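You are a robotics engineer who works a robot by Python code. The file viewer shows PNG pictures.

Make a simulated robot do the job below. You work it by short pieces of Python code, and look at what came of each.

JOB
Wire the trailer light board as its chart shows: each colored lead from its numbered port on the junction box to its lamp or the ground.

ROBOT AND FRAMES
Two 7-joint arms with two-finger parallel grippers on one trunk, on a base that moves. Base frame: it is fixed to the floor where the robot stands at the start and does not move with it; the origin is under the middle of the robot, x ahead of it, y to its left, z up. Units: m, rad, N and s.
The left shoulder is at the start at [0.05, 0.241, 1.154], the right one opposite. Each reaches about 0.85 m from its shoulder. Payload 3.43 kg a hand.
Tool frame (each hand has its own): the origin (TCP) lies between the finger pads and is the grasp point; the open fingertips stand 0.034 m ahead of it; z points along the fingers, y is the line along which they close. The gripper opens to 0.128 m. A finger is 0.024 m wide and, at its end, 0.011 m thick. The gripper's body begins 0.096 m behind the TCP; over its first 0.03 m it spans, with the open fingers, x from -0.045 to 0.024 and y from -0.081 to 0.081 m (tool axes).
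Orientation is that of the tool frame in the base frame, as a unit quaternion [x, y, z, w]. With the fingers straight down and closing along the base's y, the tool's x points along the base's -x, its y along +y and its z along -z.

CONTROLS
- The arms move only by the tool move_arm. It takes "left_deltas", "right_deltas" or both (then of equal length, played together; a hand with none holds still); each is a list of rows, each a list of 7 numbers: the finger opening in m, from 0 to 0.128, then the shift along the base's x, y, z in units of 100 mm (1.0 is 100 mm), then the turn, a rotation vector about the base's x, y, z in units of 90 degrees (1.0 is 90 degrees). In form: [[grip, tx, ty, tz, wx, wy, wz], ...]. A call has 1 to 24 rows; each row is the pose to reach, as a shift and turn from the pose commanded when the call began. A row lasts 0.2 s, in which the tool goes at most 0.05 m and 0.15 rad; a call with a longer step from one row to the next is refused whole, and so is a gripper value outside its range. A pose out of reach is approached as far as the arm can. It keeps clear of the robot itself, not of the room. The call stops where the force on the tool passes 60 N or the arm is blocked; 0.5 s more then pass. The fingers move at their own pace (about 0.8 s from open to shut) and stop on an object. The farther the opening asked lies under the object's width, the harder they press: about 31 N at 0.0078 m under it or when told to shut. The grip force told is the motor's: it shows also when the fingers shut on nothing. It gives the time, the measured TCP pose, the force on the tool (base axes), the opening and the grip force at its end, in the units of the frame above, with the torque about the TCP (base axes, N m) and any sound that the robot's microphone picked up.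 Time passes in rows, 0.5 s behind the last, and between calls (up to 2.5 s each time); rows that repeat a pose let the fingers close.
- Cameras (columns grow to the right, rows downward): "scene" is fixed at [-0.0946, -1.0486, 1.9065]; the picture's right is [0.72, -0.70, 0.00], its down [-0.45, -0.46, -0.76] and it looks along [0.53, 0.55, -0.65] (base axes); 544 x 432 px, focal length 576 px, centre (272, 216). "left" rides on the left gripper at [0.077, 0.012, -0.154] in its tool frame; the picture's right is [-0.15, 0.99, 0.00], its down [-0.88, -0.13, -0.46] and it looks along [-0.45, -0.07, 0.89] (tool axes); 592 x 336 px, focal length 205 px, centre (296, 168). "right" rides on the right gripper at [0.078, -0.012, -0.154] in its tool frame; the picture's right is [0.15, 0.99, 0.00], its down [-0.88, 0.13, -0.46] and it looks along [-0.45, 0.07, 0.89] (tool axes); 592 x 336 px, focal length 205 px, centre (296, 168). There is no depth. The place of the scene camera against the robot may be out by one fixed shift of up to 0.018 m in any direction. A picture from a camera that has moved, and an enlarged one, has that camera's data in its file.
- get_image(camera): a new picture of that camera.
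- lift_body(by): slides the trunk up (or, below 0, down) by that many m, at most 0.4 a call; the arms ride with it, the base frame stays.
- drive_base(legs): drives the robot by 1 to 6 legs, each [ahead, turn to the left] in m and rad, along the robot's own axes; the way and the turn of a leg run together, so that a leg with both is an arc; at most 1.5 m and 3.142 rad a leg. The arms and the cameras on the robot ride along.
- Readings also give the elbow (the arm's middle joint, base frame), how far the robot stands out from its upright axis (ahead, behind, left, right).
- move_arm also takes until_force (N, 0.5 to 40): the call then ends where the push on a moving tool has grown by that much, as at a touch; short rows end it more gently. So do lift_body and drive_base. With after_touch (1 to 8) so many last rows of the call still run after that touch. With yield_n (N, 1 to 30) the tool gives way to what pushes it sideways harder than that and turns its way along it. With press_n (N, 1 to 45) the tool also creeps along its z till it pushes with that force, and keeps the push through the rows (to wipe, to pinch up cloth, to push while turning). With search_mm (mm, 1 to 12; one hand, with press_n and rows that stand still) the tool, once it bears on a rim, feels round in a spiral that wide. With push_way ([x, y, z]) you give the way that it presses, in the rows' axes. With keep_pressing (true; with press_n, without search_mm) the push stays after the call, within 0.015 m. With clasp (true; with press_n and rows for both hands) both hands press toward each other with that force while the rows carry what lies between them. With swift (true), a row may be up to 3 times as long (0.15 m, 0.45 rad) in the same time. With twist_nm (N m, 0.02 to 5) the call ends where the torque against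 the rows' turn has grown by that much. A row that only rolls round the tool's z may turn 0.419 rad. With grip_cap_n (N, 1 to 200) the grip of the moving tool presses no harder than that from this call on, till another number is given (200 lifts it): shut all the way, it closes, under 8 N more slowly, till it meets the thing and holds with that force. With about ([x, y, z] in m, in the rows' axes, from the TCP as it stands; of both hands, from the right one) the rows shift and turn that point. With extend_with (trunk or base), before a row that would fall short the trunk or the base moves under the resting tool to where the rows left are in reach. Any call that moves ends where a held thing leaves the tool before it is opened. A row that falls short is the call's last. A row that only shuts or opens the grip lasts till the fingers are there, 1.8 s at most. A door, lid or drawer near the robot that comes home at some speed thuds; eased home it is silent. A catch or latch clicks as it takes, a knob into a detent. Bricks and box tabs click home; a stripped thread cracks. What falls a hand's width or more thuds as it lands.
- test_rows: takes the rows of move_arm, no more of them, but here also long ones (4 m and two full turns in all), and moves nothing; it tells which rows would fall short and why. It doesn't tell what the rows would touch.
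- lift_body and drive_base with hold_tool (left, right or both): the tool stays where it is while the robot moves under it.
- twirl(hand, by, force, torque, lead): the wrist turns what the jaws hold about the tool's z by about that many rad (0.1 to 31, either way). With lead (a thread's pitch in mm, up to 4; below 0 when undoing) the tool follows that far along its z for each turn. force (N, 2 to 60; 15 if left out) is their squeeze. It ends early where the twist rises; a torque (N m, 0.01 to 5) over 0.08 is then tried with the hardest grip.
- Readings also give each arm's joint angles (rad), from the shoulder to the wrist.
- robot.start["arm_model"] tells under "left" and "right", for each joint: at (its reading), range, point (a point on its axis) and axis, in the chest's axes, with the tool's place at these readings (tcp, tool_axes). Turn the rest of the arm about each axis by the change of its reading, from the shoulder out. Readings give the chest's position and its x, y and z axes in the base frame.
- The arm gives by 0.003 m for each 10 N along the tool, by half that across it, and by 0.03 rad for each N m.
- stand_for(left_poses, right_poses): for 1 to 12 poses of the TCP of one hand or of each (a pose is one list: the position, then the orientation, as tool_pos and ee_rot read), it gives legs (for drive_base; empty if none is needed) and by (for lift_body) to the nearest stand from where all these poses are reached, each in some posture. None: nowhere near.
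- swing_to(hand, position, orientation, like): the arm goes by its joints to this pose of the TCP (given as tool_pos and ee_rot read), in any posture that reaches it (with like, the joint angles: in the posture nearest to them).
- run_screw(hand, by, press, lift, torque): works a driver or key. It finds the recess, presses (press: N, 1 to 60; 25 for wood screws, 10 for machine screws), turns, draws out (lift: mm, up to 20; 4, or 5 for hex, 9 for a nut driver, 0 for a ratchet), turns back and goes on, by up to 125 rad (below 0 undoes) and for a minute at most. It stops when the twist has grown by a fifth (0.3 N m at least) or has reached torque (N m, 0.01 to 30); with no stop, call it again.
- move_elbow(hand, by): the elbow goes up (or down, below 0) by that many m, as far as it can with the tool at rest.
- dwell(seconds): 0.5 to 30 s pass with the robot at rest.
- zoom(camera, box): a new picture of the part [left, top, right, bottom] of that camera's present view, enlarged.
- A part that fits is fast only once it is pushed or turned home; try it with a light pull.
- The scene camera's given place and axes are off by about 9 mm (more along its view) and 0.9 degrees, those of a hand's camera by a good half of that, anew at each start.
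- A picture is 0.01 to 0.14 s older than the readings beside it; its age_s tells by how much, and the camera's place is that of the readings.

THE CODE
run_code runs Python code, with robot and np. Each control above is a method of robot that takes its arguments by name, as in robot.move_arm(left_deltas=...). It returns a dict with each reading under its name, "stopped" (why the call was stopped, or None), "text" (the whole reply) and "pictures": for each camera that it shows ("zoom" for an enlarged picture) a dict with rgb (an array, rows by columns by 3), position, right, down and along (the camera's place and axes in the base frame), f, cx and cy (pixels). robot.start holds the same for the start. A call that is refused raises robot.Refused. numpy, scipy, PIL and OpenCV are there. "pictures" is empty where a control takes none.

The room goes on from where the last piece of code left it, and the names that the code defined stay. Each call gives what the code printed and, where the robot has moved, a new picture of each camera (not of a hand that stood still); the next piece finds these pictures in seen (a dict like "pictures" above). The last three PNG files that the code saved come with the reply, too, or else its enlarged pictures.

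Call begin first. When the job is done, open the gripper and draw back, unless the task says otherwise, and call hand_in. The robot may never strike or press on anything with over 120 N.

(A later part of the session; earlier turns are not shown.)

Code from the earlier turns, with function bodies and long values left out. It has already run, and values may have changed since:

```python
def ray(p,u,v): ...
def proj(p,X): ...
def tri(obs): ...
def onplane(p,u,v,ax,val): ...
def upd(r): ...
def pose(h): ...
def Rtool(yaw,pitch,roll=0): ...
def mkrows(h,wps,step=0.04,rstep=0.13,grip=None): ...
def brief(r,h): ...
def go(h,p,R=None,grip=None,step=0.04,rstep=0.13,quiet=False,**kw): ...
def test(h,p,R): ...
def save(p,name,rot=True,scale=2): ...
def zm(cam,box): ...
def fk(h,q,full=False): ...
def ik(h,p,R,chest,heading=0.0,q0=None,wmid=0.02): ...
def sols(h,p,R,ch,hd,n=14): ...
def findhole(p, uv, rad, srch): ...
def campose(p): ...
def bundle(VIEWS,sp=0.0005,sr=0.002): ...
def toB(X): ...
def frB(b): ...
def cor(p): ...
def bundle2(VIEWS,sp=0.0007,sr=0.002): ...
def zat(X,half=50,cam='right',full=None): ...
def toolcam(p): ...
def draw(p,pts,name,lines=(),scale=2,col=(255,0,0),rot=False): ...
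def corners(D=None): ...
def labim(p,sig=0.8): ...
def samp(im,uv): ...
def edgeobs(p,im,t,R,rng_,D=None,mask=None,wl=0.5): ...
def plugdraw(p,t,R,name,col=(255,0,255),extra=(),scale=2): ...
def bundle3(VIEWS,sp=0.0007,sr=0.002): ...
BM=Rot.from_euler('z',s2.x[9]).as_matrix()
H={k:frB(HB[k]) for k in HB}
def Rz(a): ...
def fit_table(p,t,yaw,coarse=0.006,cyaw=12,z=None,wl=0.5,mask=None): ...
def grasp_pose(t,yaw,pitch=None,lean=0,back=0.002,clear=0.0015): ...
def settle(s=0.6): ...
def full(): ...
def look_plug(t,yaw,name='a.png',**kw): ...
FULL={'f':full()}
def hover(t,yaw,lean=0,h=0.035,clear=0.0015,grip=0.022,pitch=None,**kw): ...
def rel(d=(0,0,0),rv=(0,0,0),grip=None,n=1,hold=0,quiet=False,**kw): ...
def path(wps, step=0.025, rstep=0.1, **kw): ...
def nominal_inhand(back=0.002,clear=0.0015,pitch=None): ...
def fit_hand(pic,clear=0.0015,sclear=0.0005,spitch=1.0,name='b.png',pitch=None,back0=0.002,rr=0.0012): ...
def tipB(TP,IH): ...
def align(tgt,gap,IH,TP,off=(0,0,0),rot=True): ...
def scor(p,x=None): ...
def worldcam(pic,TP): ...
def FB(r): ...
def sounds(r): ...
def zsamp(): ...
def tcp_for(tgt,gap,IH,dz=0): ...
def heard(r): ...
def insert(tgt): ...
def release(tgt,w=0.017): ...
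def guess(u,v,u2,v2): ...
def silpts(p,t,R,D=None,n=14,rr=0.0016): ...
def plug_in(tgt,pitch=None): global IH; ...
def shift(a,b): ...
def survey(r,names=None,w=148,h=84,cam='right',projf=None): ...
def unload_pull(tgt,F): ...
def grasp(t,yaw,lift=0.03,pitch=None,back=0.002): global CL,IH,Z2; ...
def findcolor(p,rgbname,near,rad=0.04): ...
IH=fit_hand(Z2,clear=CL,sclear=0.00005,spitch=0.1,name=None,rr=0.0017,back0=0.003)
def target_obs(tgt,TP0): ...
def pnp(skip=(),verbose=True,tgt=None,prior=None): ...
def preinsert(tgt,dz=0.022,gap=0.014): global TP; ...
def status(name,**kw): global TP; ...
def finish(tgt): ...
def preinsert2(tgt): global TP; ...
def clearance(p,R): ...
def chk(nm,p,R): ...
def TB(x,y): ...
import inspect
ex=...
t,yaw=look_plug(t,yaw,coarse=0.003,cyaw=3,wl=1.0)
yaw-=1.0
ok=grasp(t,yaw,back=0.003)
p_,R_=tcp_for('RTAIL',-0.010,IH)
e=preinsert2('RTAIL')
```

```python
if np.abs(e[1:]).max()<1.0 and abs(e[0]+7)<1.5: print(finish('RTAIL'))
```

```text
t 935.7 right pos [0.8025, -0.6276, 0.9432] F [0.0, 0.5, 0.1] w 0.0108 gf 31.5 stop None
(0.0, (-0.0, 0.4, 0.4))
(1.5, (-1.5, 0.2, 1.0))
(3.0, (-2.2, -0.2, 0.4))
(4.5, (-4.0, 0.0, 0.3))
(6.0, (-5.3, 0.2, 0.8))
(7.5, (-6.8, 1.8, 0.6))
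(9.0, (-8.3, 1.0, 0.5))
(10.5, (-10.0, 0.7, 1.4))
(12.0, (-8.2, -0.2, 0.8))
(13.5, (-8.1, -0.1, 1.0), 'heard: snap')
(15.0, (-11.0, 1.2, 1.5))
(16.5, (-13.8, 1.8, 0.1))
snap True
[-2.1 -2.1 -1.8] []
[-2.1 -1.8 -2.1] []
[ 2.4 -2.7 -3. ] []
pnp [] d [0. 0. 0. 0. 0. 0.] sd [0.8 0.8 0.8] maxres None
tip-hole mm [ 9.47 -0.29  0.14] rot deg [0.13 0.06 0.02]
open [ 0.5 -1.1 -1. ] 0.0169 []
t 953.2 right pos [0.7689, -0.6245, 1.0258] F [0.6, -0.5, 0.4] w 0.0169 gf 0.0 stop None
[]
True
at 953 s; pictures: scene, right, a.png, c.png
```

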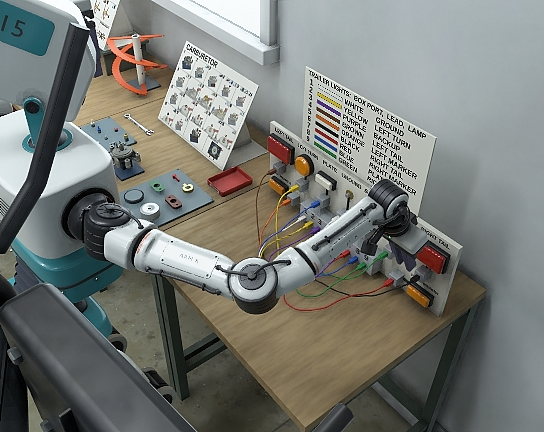

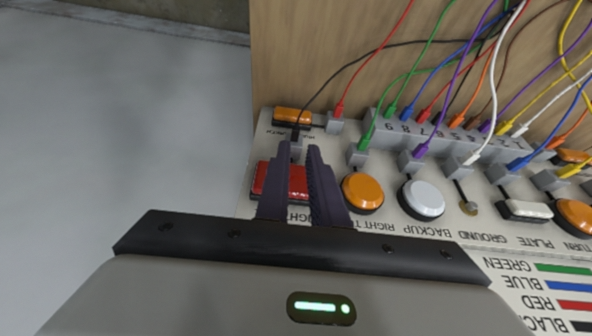

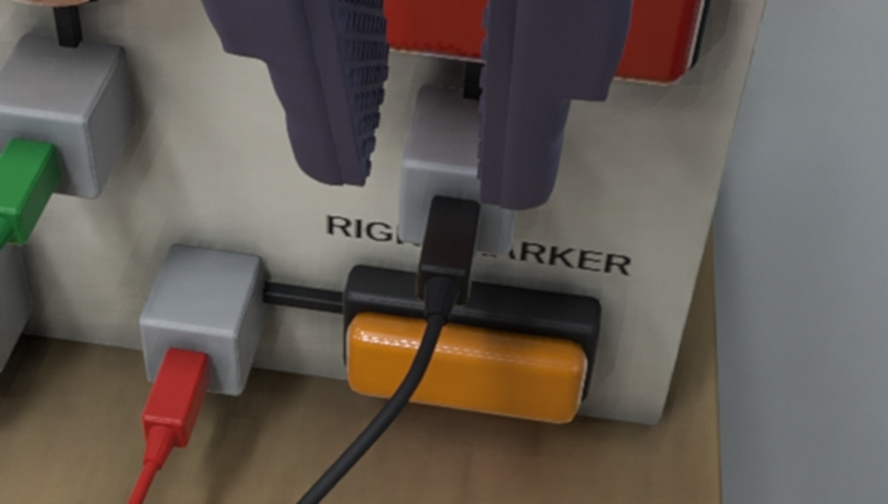

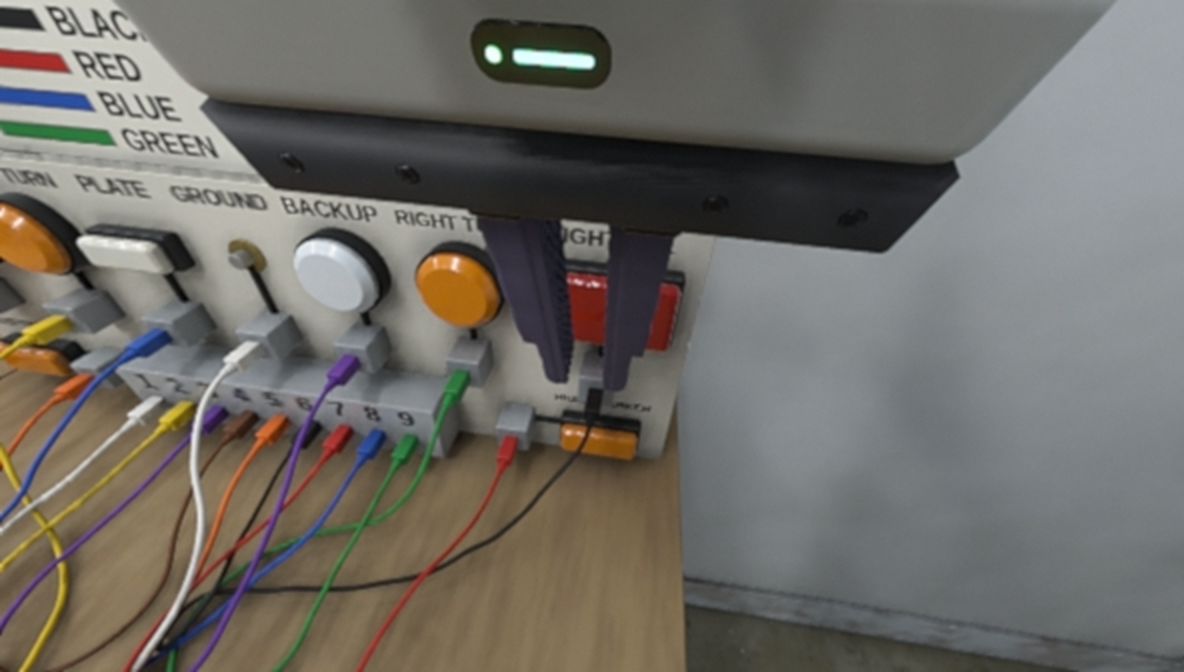

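```python
r=path([((-0.13,-0.26,0.23),0,25)],until_force=8)
r=rel(grip=0.128,hold=2)
r=path([((-0.19,-0.12,0.25),0,35),((-0.20,0.0,0.25),0,40)],until_force=8)
settle(); FULL['f']=full(); save(FULL['f'],'c.png',True,2.5)
```

```text
t 956.9 right pos [0.7032, -0.6027, 1.0662] F [-0.5, 0.5, 0.0] w 0.0169 gf 0.0 stop None
t 958.4 right pos [0.7039, -0.6034, 1.0663] F [-0.2, 0.0, 0.5] w 0.128 gf 0.1 stop None
t 970.3 right pos [0.6617, -0.3359, 1.089] F [-0.6, 0.9, 0.1] w 0.128 gf 0.0 stop None
at 971 s; pictures: scene, right, c.png
```

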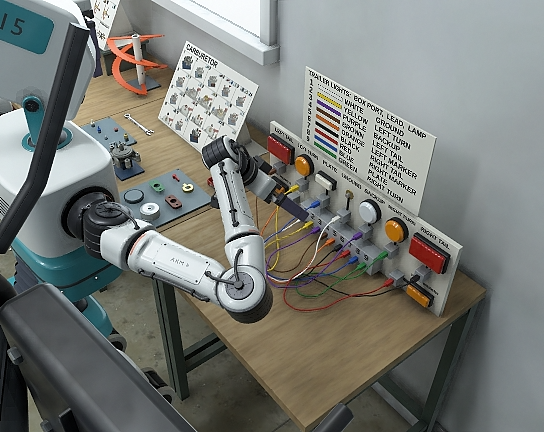

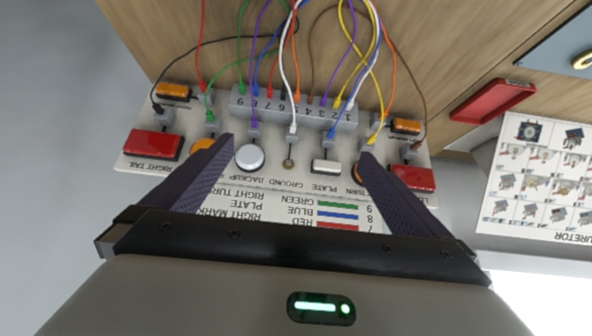

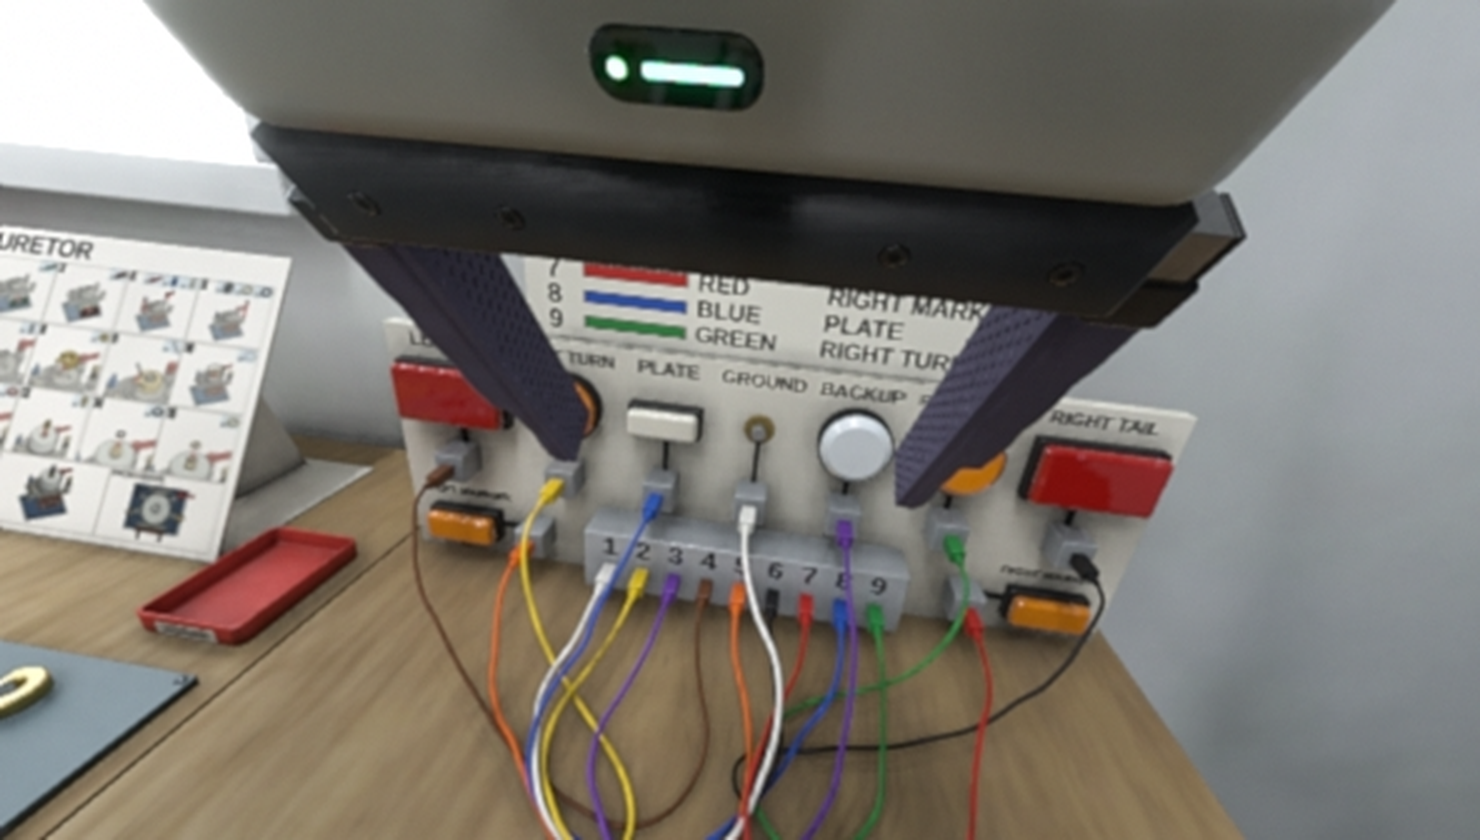

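```python
save(zm('scene',[290,55,450,215]),'a.png',False,2)
save(zm('scene',[255,140,375,260]),'b.png',False,2.5)
save(zm('scene',[325,200,455,320]),'c.png',False,2.5)
```

```text
at 971 s; pictures: a.png, b.png, c.png
```

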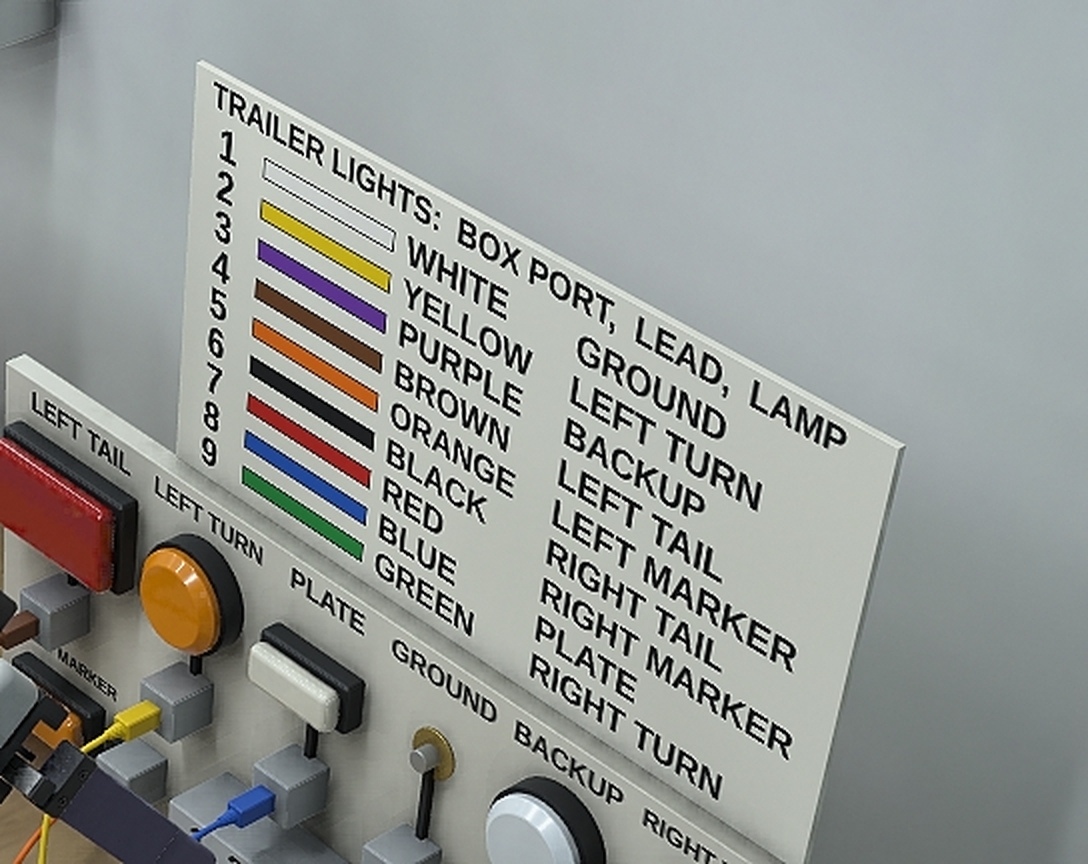

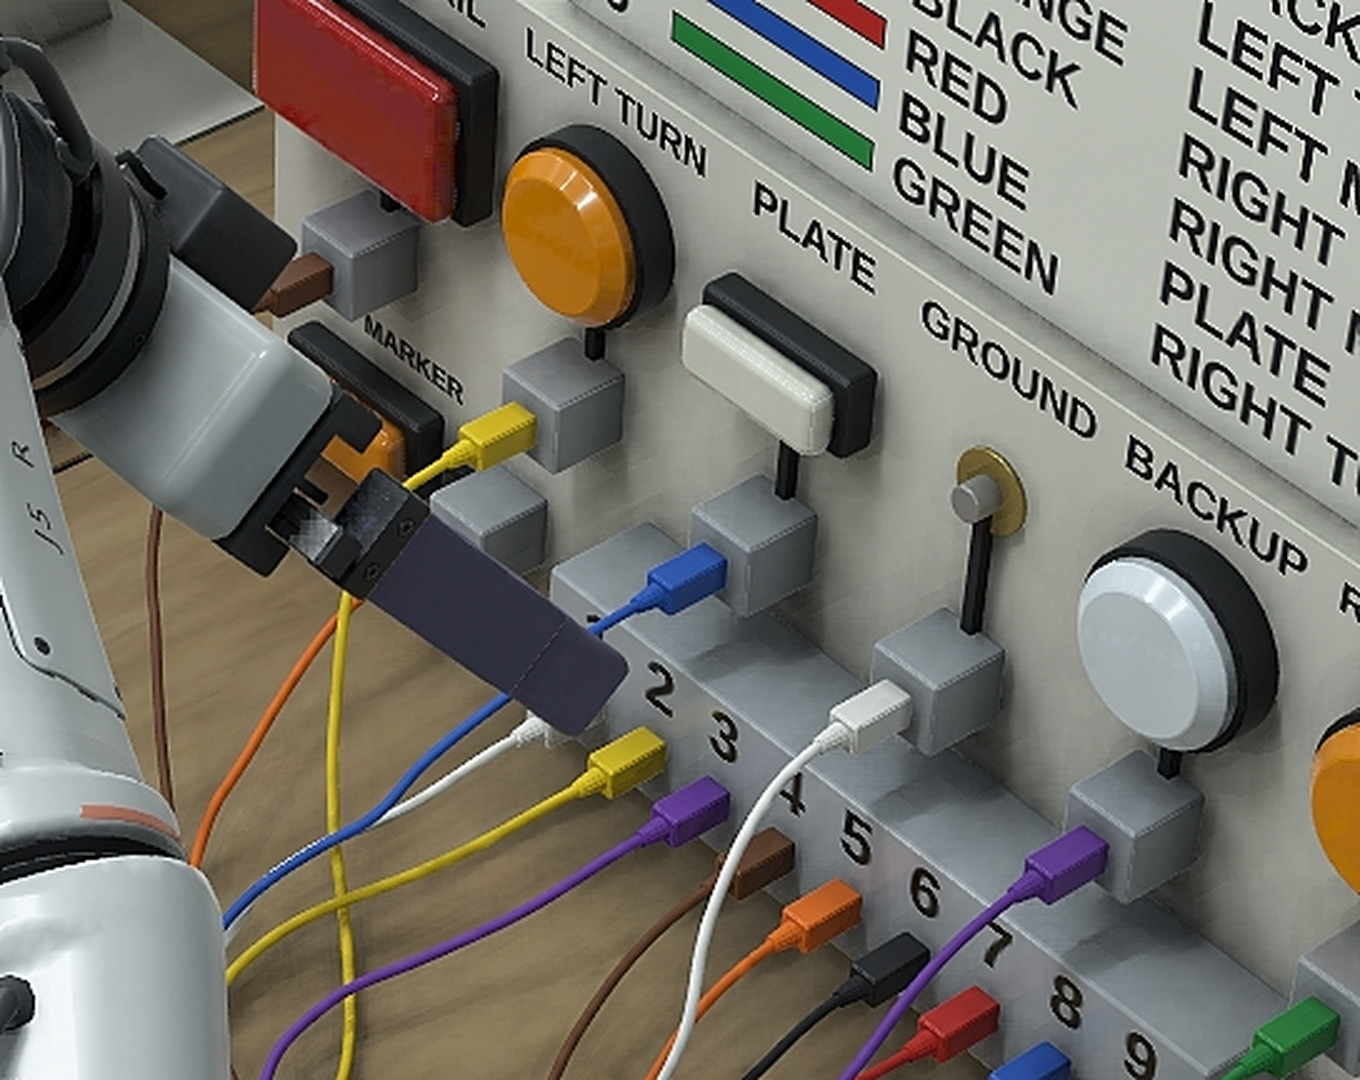

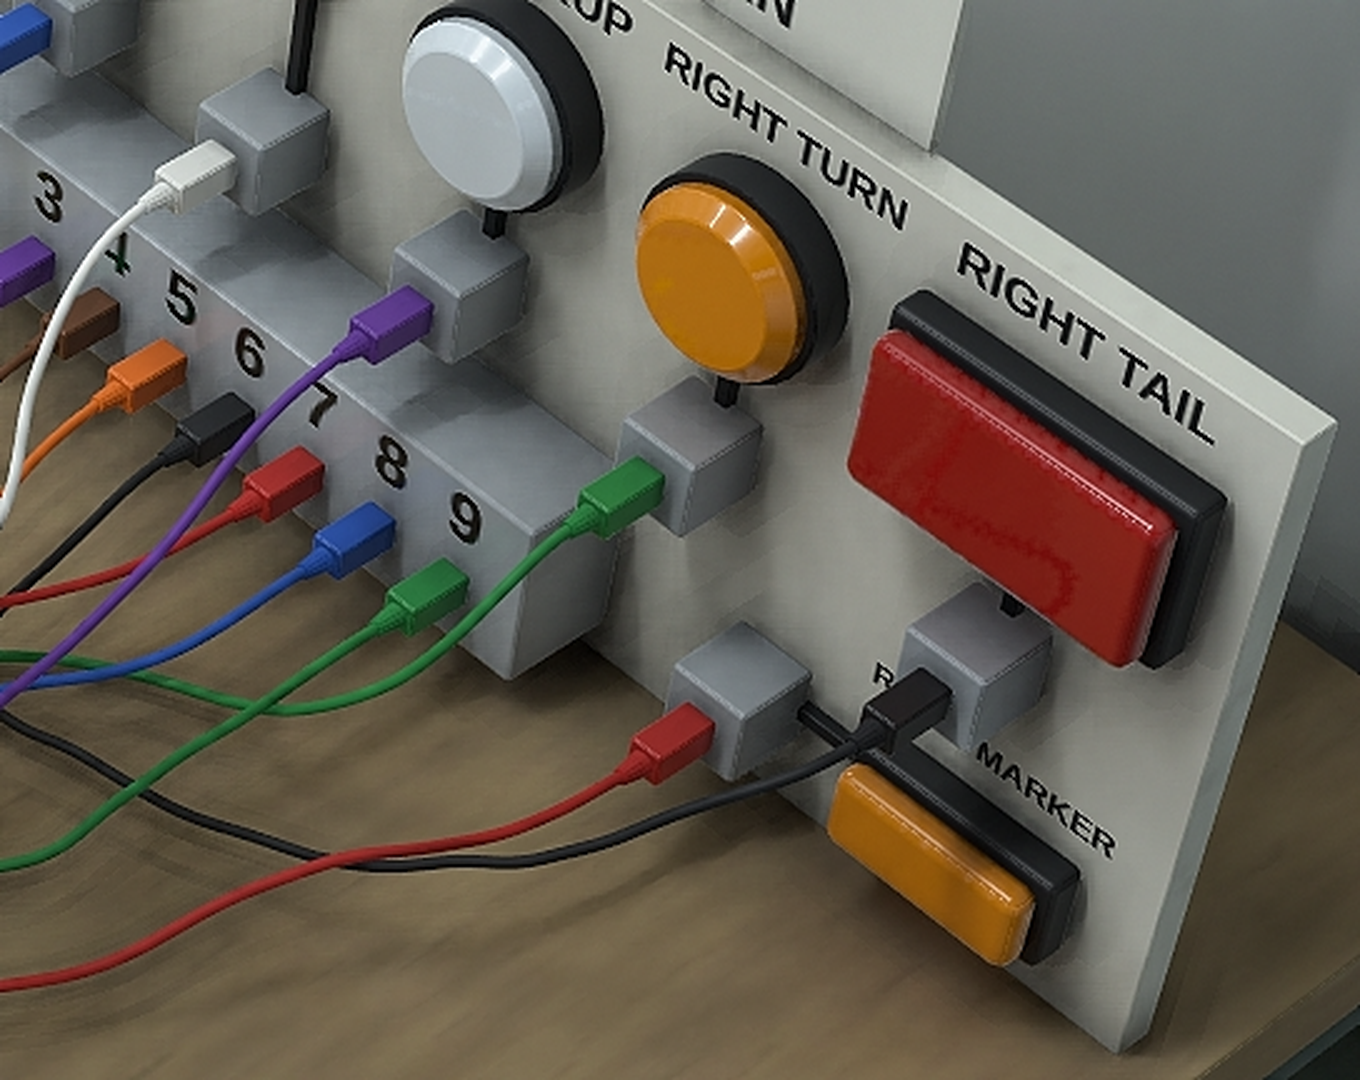

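```python
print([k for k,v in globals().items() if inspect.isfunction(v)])
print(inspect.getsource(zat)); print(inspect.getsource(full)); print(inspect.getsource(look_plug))
r=path([((-0.12,0.0,0.22),0,20),((-0.06,0.0,0.19),0,8)],until_force=6)
settle(); FULL['f']=full(); save(FULL['f'],'c.png',True,2.5)
```

```text
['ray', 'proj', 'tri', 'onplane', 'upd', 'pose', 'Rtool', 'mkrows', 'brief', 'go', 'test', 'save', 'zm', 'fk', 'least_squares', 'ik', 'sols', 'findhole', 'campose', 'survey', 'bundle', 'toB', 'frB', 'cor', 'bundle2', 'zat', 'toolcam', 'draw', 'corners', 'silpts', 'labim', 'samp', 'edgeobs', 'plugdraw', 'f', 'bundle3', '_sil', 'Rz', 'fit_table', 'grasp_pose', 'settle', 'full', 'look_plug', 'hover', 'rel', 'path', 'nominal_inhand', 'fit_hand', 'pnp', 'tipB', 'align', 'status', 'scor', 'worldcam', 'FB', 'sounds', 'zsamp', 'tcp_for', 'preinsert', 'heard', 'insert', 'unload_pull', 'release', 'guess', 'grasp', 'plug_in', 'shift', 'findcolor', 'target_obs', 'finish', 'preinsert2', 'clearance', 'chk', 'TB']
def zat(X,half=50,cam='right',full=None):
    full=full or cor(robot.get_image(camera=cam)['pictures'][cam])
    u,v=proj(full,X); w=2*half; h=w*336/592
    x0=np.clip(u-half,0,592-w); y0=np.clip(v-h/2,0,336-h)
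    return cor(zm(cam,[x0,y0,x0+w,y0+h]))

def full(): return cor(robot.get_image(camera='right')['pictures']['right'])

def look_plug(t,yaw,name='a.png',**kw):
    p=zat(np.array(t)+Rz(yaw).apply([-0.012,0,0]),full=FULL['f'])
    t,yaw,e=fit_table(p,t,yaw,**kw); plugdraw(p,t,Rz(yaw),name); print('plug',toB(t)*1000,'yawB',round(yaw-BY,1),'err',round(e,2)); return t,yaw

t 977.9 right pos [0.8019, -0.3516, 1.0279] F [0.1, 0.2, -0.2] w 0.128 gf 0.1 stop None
at 978 s; pictures: scene, right, c.png
```

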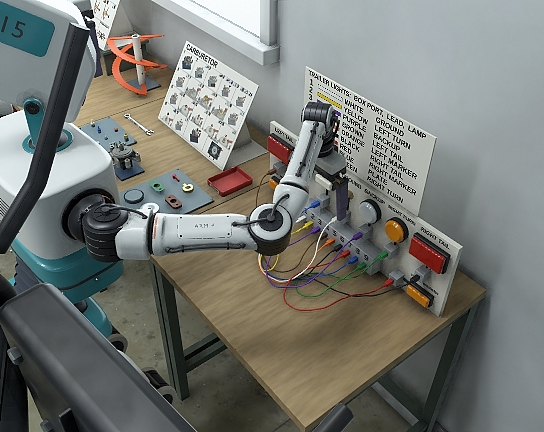

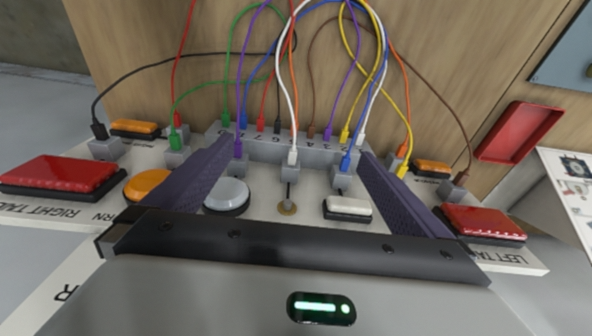

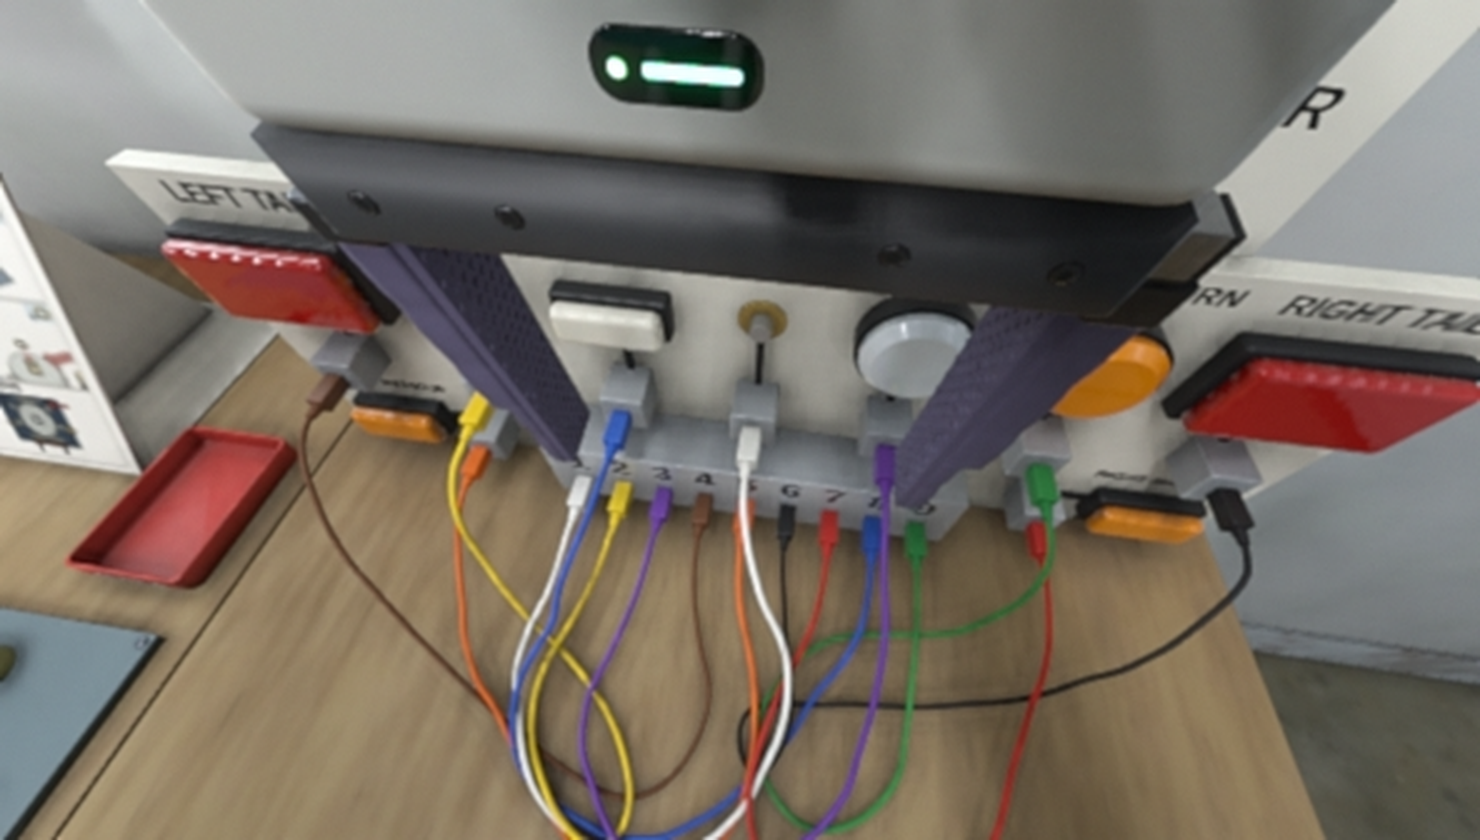

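```python
import cv2
from PIL import Image
def seatview(X,half,names):
    pic=zat(X,half=half,full=FULL['f']); s=2
    im=cv2.resize(np.array(pic['rgb']).astype(np.uint8),None,fx=s,fy=s,interpolation=cv2.INTER_CUBIC)
    for n in names:
        c=[H[n]+BM@np.array([x,y,0.006]) for x,y in ((0,-0.006),(0,0.006),(-0.024,0.006),(-0.024,-0.006))]
        uv=np.array([proj(pic,q) for q in c])*s
        cv2.polylines(im,[np.round(uv*16).astype(np.int32)],True,(0,255,255),1,cv2.LINE_AA,4)
    return im[::-1,::-1]
print(list(H))
a=seatview((H['p5']+H['GROUND'])/2-ex*0.01,90,list(H)); Image.fromarray(a.copy()).save('a.png')
b=seatview((H['LM']+H['LTAIL'])/2-ex*0.01,60,list(H)); Image.fromarray(b.copy()).save('b.png')
c=seatview((H['RM']+H['RTAIL'])/2-ex*0.01,65,list(H)); Image.fromarray(c.copy()).save('c.png')
```

```text
['p1', 'p2', 'p3', 'p4', 'p5', 'p6', 'p7', 'p8', 'p9', 'RM', 'LM', 'RTAIL', 'RTURN', 'BACKUP', 'GROUND', 'PLATE', 'LTURN', 'LTAIL']
at 978 s; pictures: a.png, b.png, c.png
```

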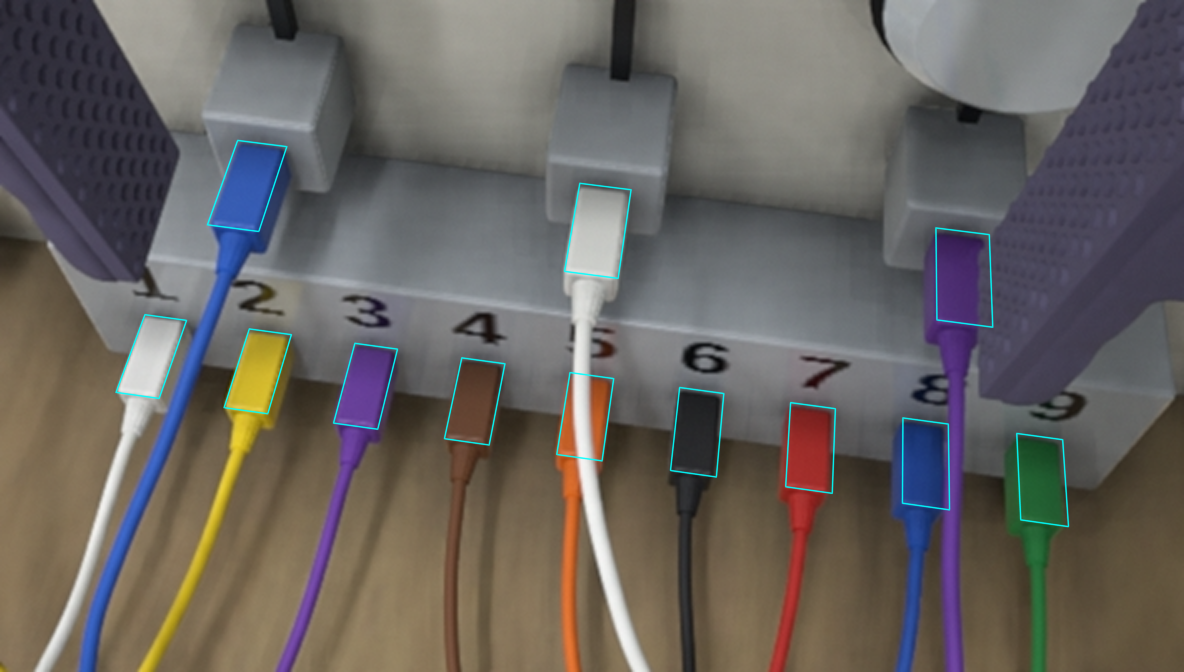

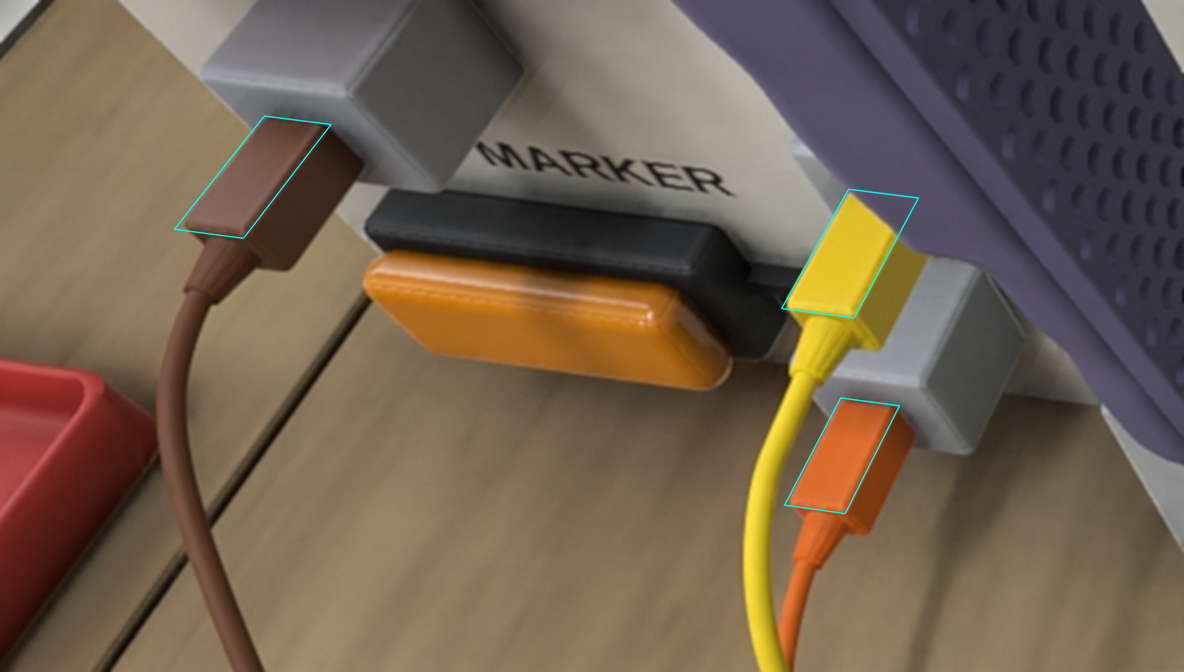

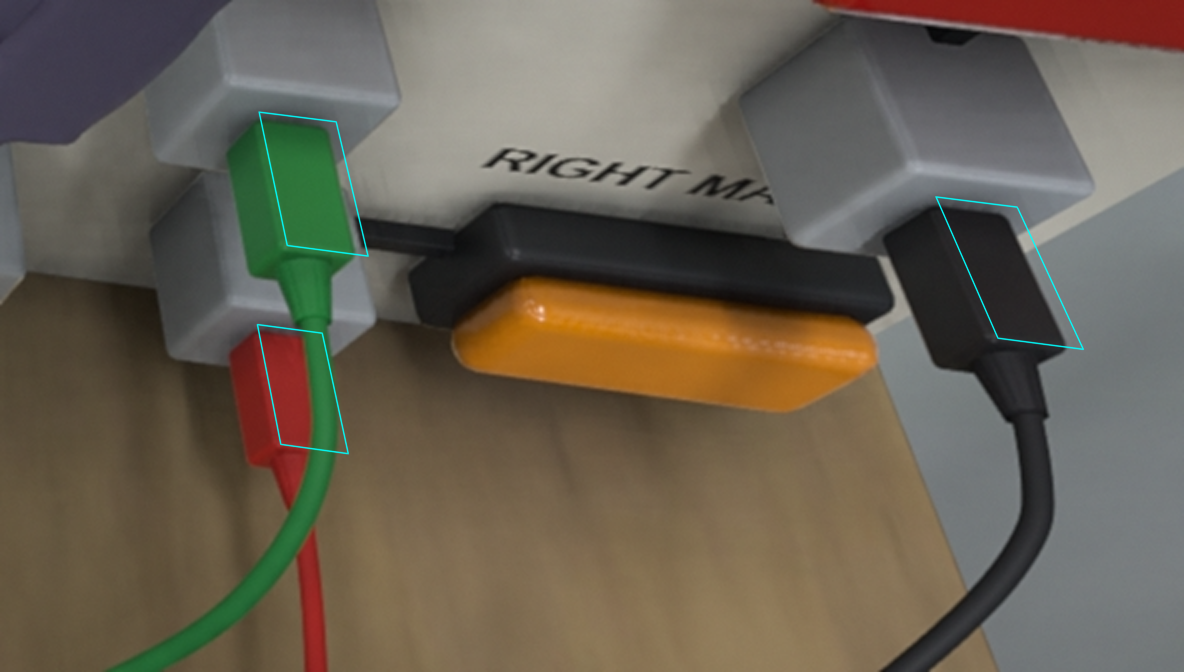

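```python
r=path([((-0.12,-0.02,0.24),0,15),((-0.26,-0.10,0.32),0,25),((-0.33,-0.15,0.36),0,25)],until_force=8)
r=robot.dwell(seconds=3); print(r['text'][:900])
FULL['f']=full(); save(FULL['f'],'b.png',True,2)
save(zm('scene',[235,110,465,330]),'c.png',False,2.2)
```

```text
t 994.2 right pos [0.5145, -0.4709, 1.1982] F [0.3, -0.3, -0.5] w 0.128 gf 0.2 stop None
time_s: 997.2
left_tool_pos: [0.501, 0.1754, 1.3213]
left_ee_rot: [0.009, 1.0, -0.002, -0.001]
left_contact_force: [-0.1, -0.5, 0.4]
left_mean force: [0.04, -0.08, 0.0]
left_ft_torque: [-0.02, 0.0, -0.01]
left_grip_width: 0.128
left_grasp_force: 0.0
left_joint angles: [2.943, 0.642, -2.016, 1.648, -0.483, 1.962, -2.161]
left_elbow: [0.3468, 0.3993, 1.4285]
right_tool_pos: [0.5146, -0.4709, 1.1981]
right_ee_rot: [0.052, 0.975, -0.01, 0.215]
right_contact_force: [-0.1, -0.5, 0.3]
right_mean force: [0.06, 0.02, -0.11]
right_ft_torque: [0.01, -0.04, 0.01]
right_grip_width: 0.128
right_grasp_force: 0.1
right_joint angles: [1.648, 1.688, -0.689, 2.068, 1.848, -2.025, 0.534]
right_elbow: [0.2442, -0.5635, 1.1897]
trunk travel left (down, up): [-0.345, 0.056]
robot x, y, heading: [0.2299, -0.012, -0.021]
stands out: [0.325, 0.28, 0.484, 0.612]
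chest position: [0.2304, -0.0113, 1.1747]
chest axes
at 997 s; pictures: scene, right, b.png, c.png
```

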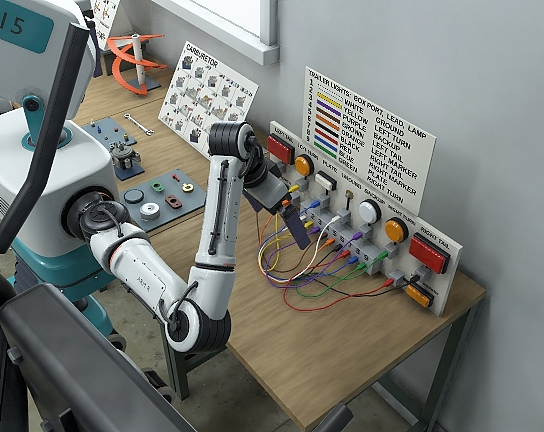

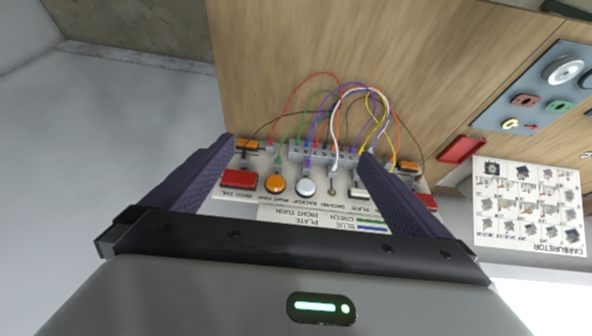

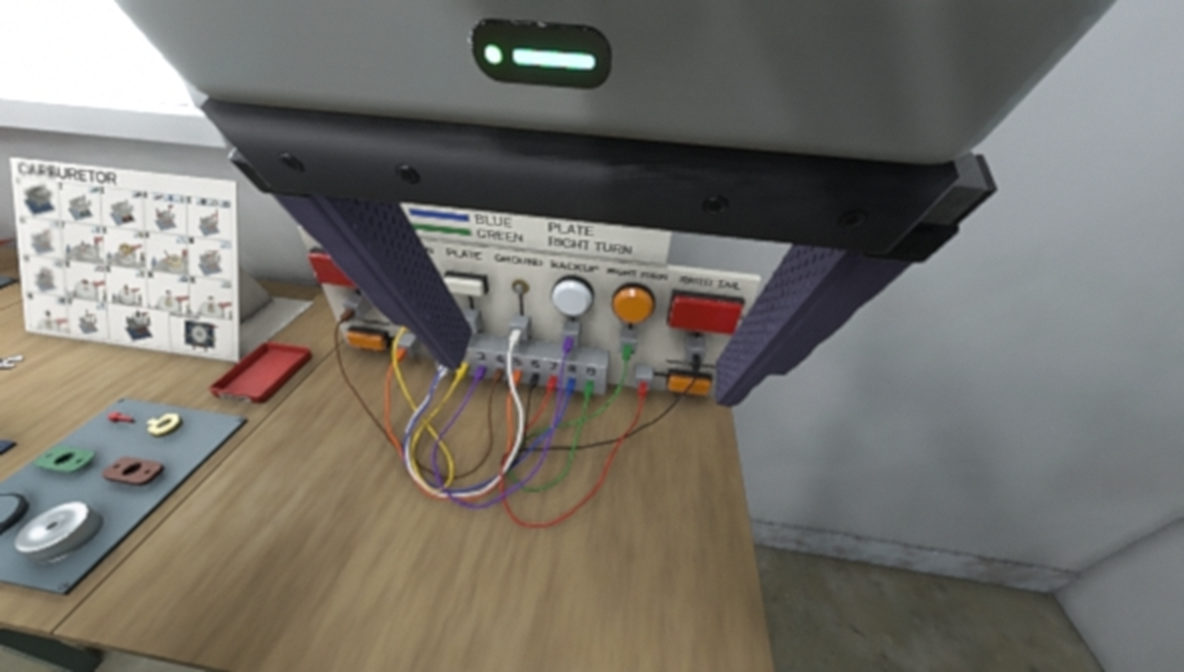

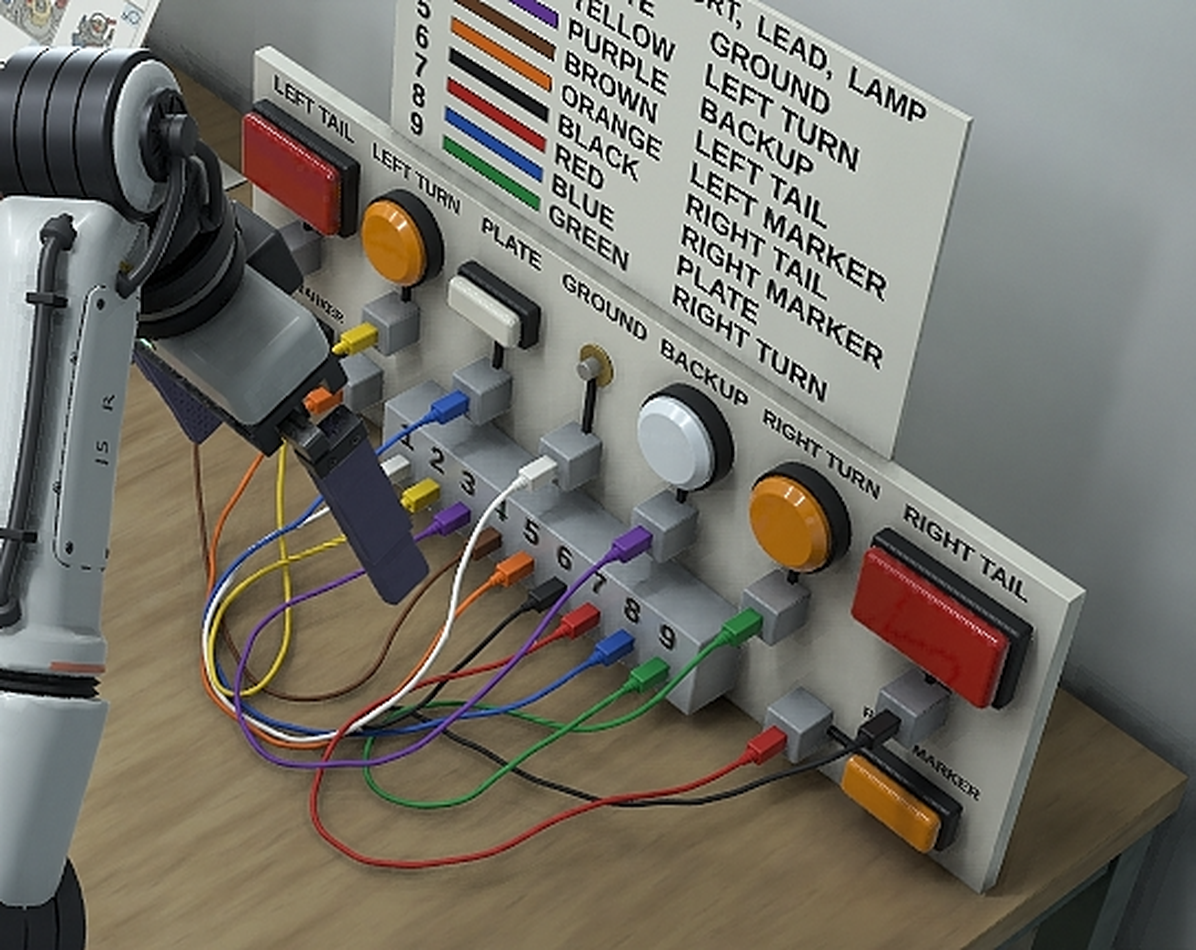

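Request:
hand_in()

```text
Handed in.
```

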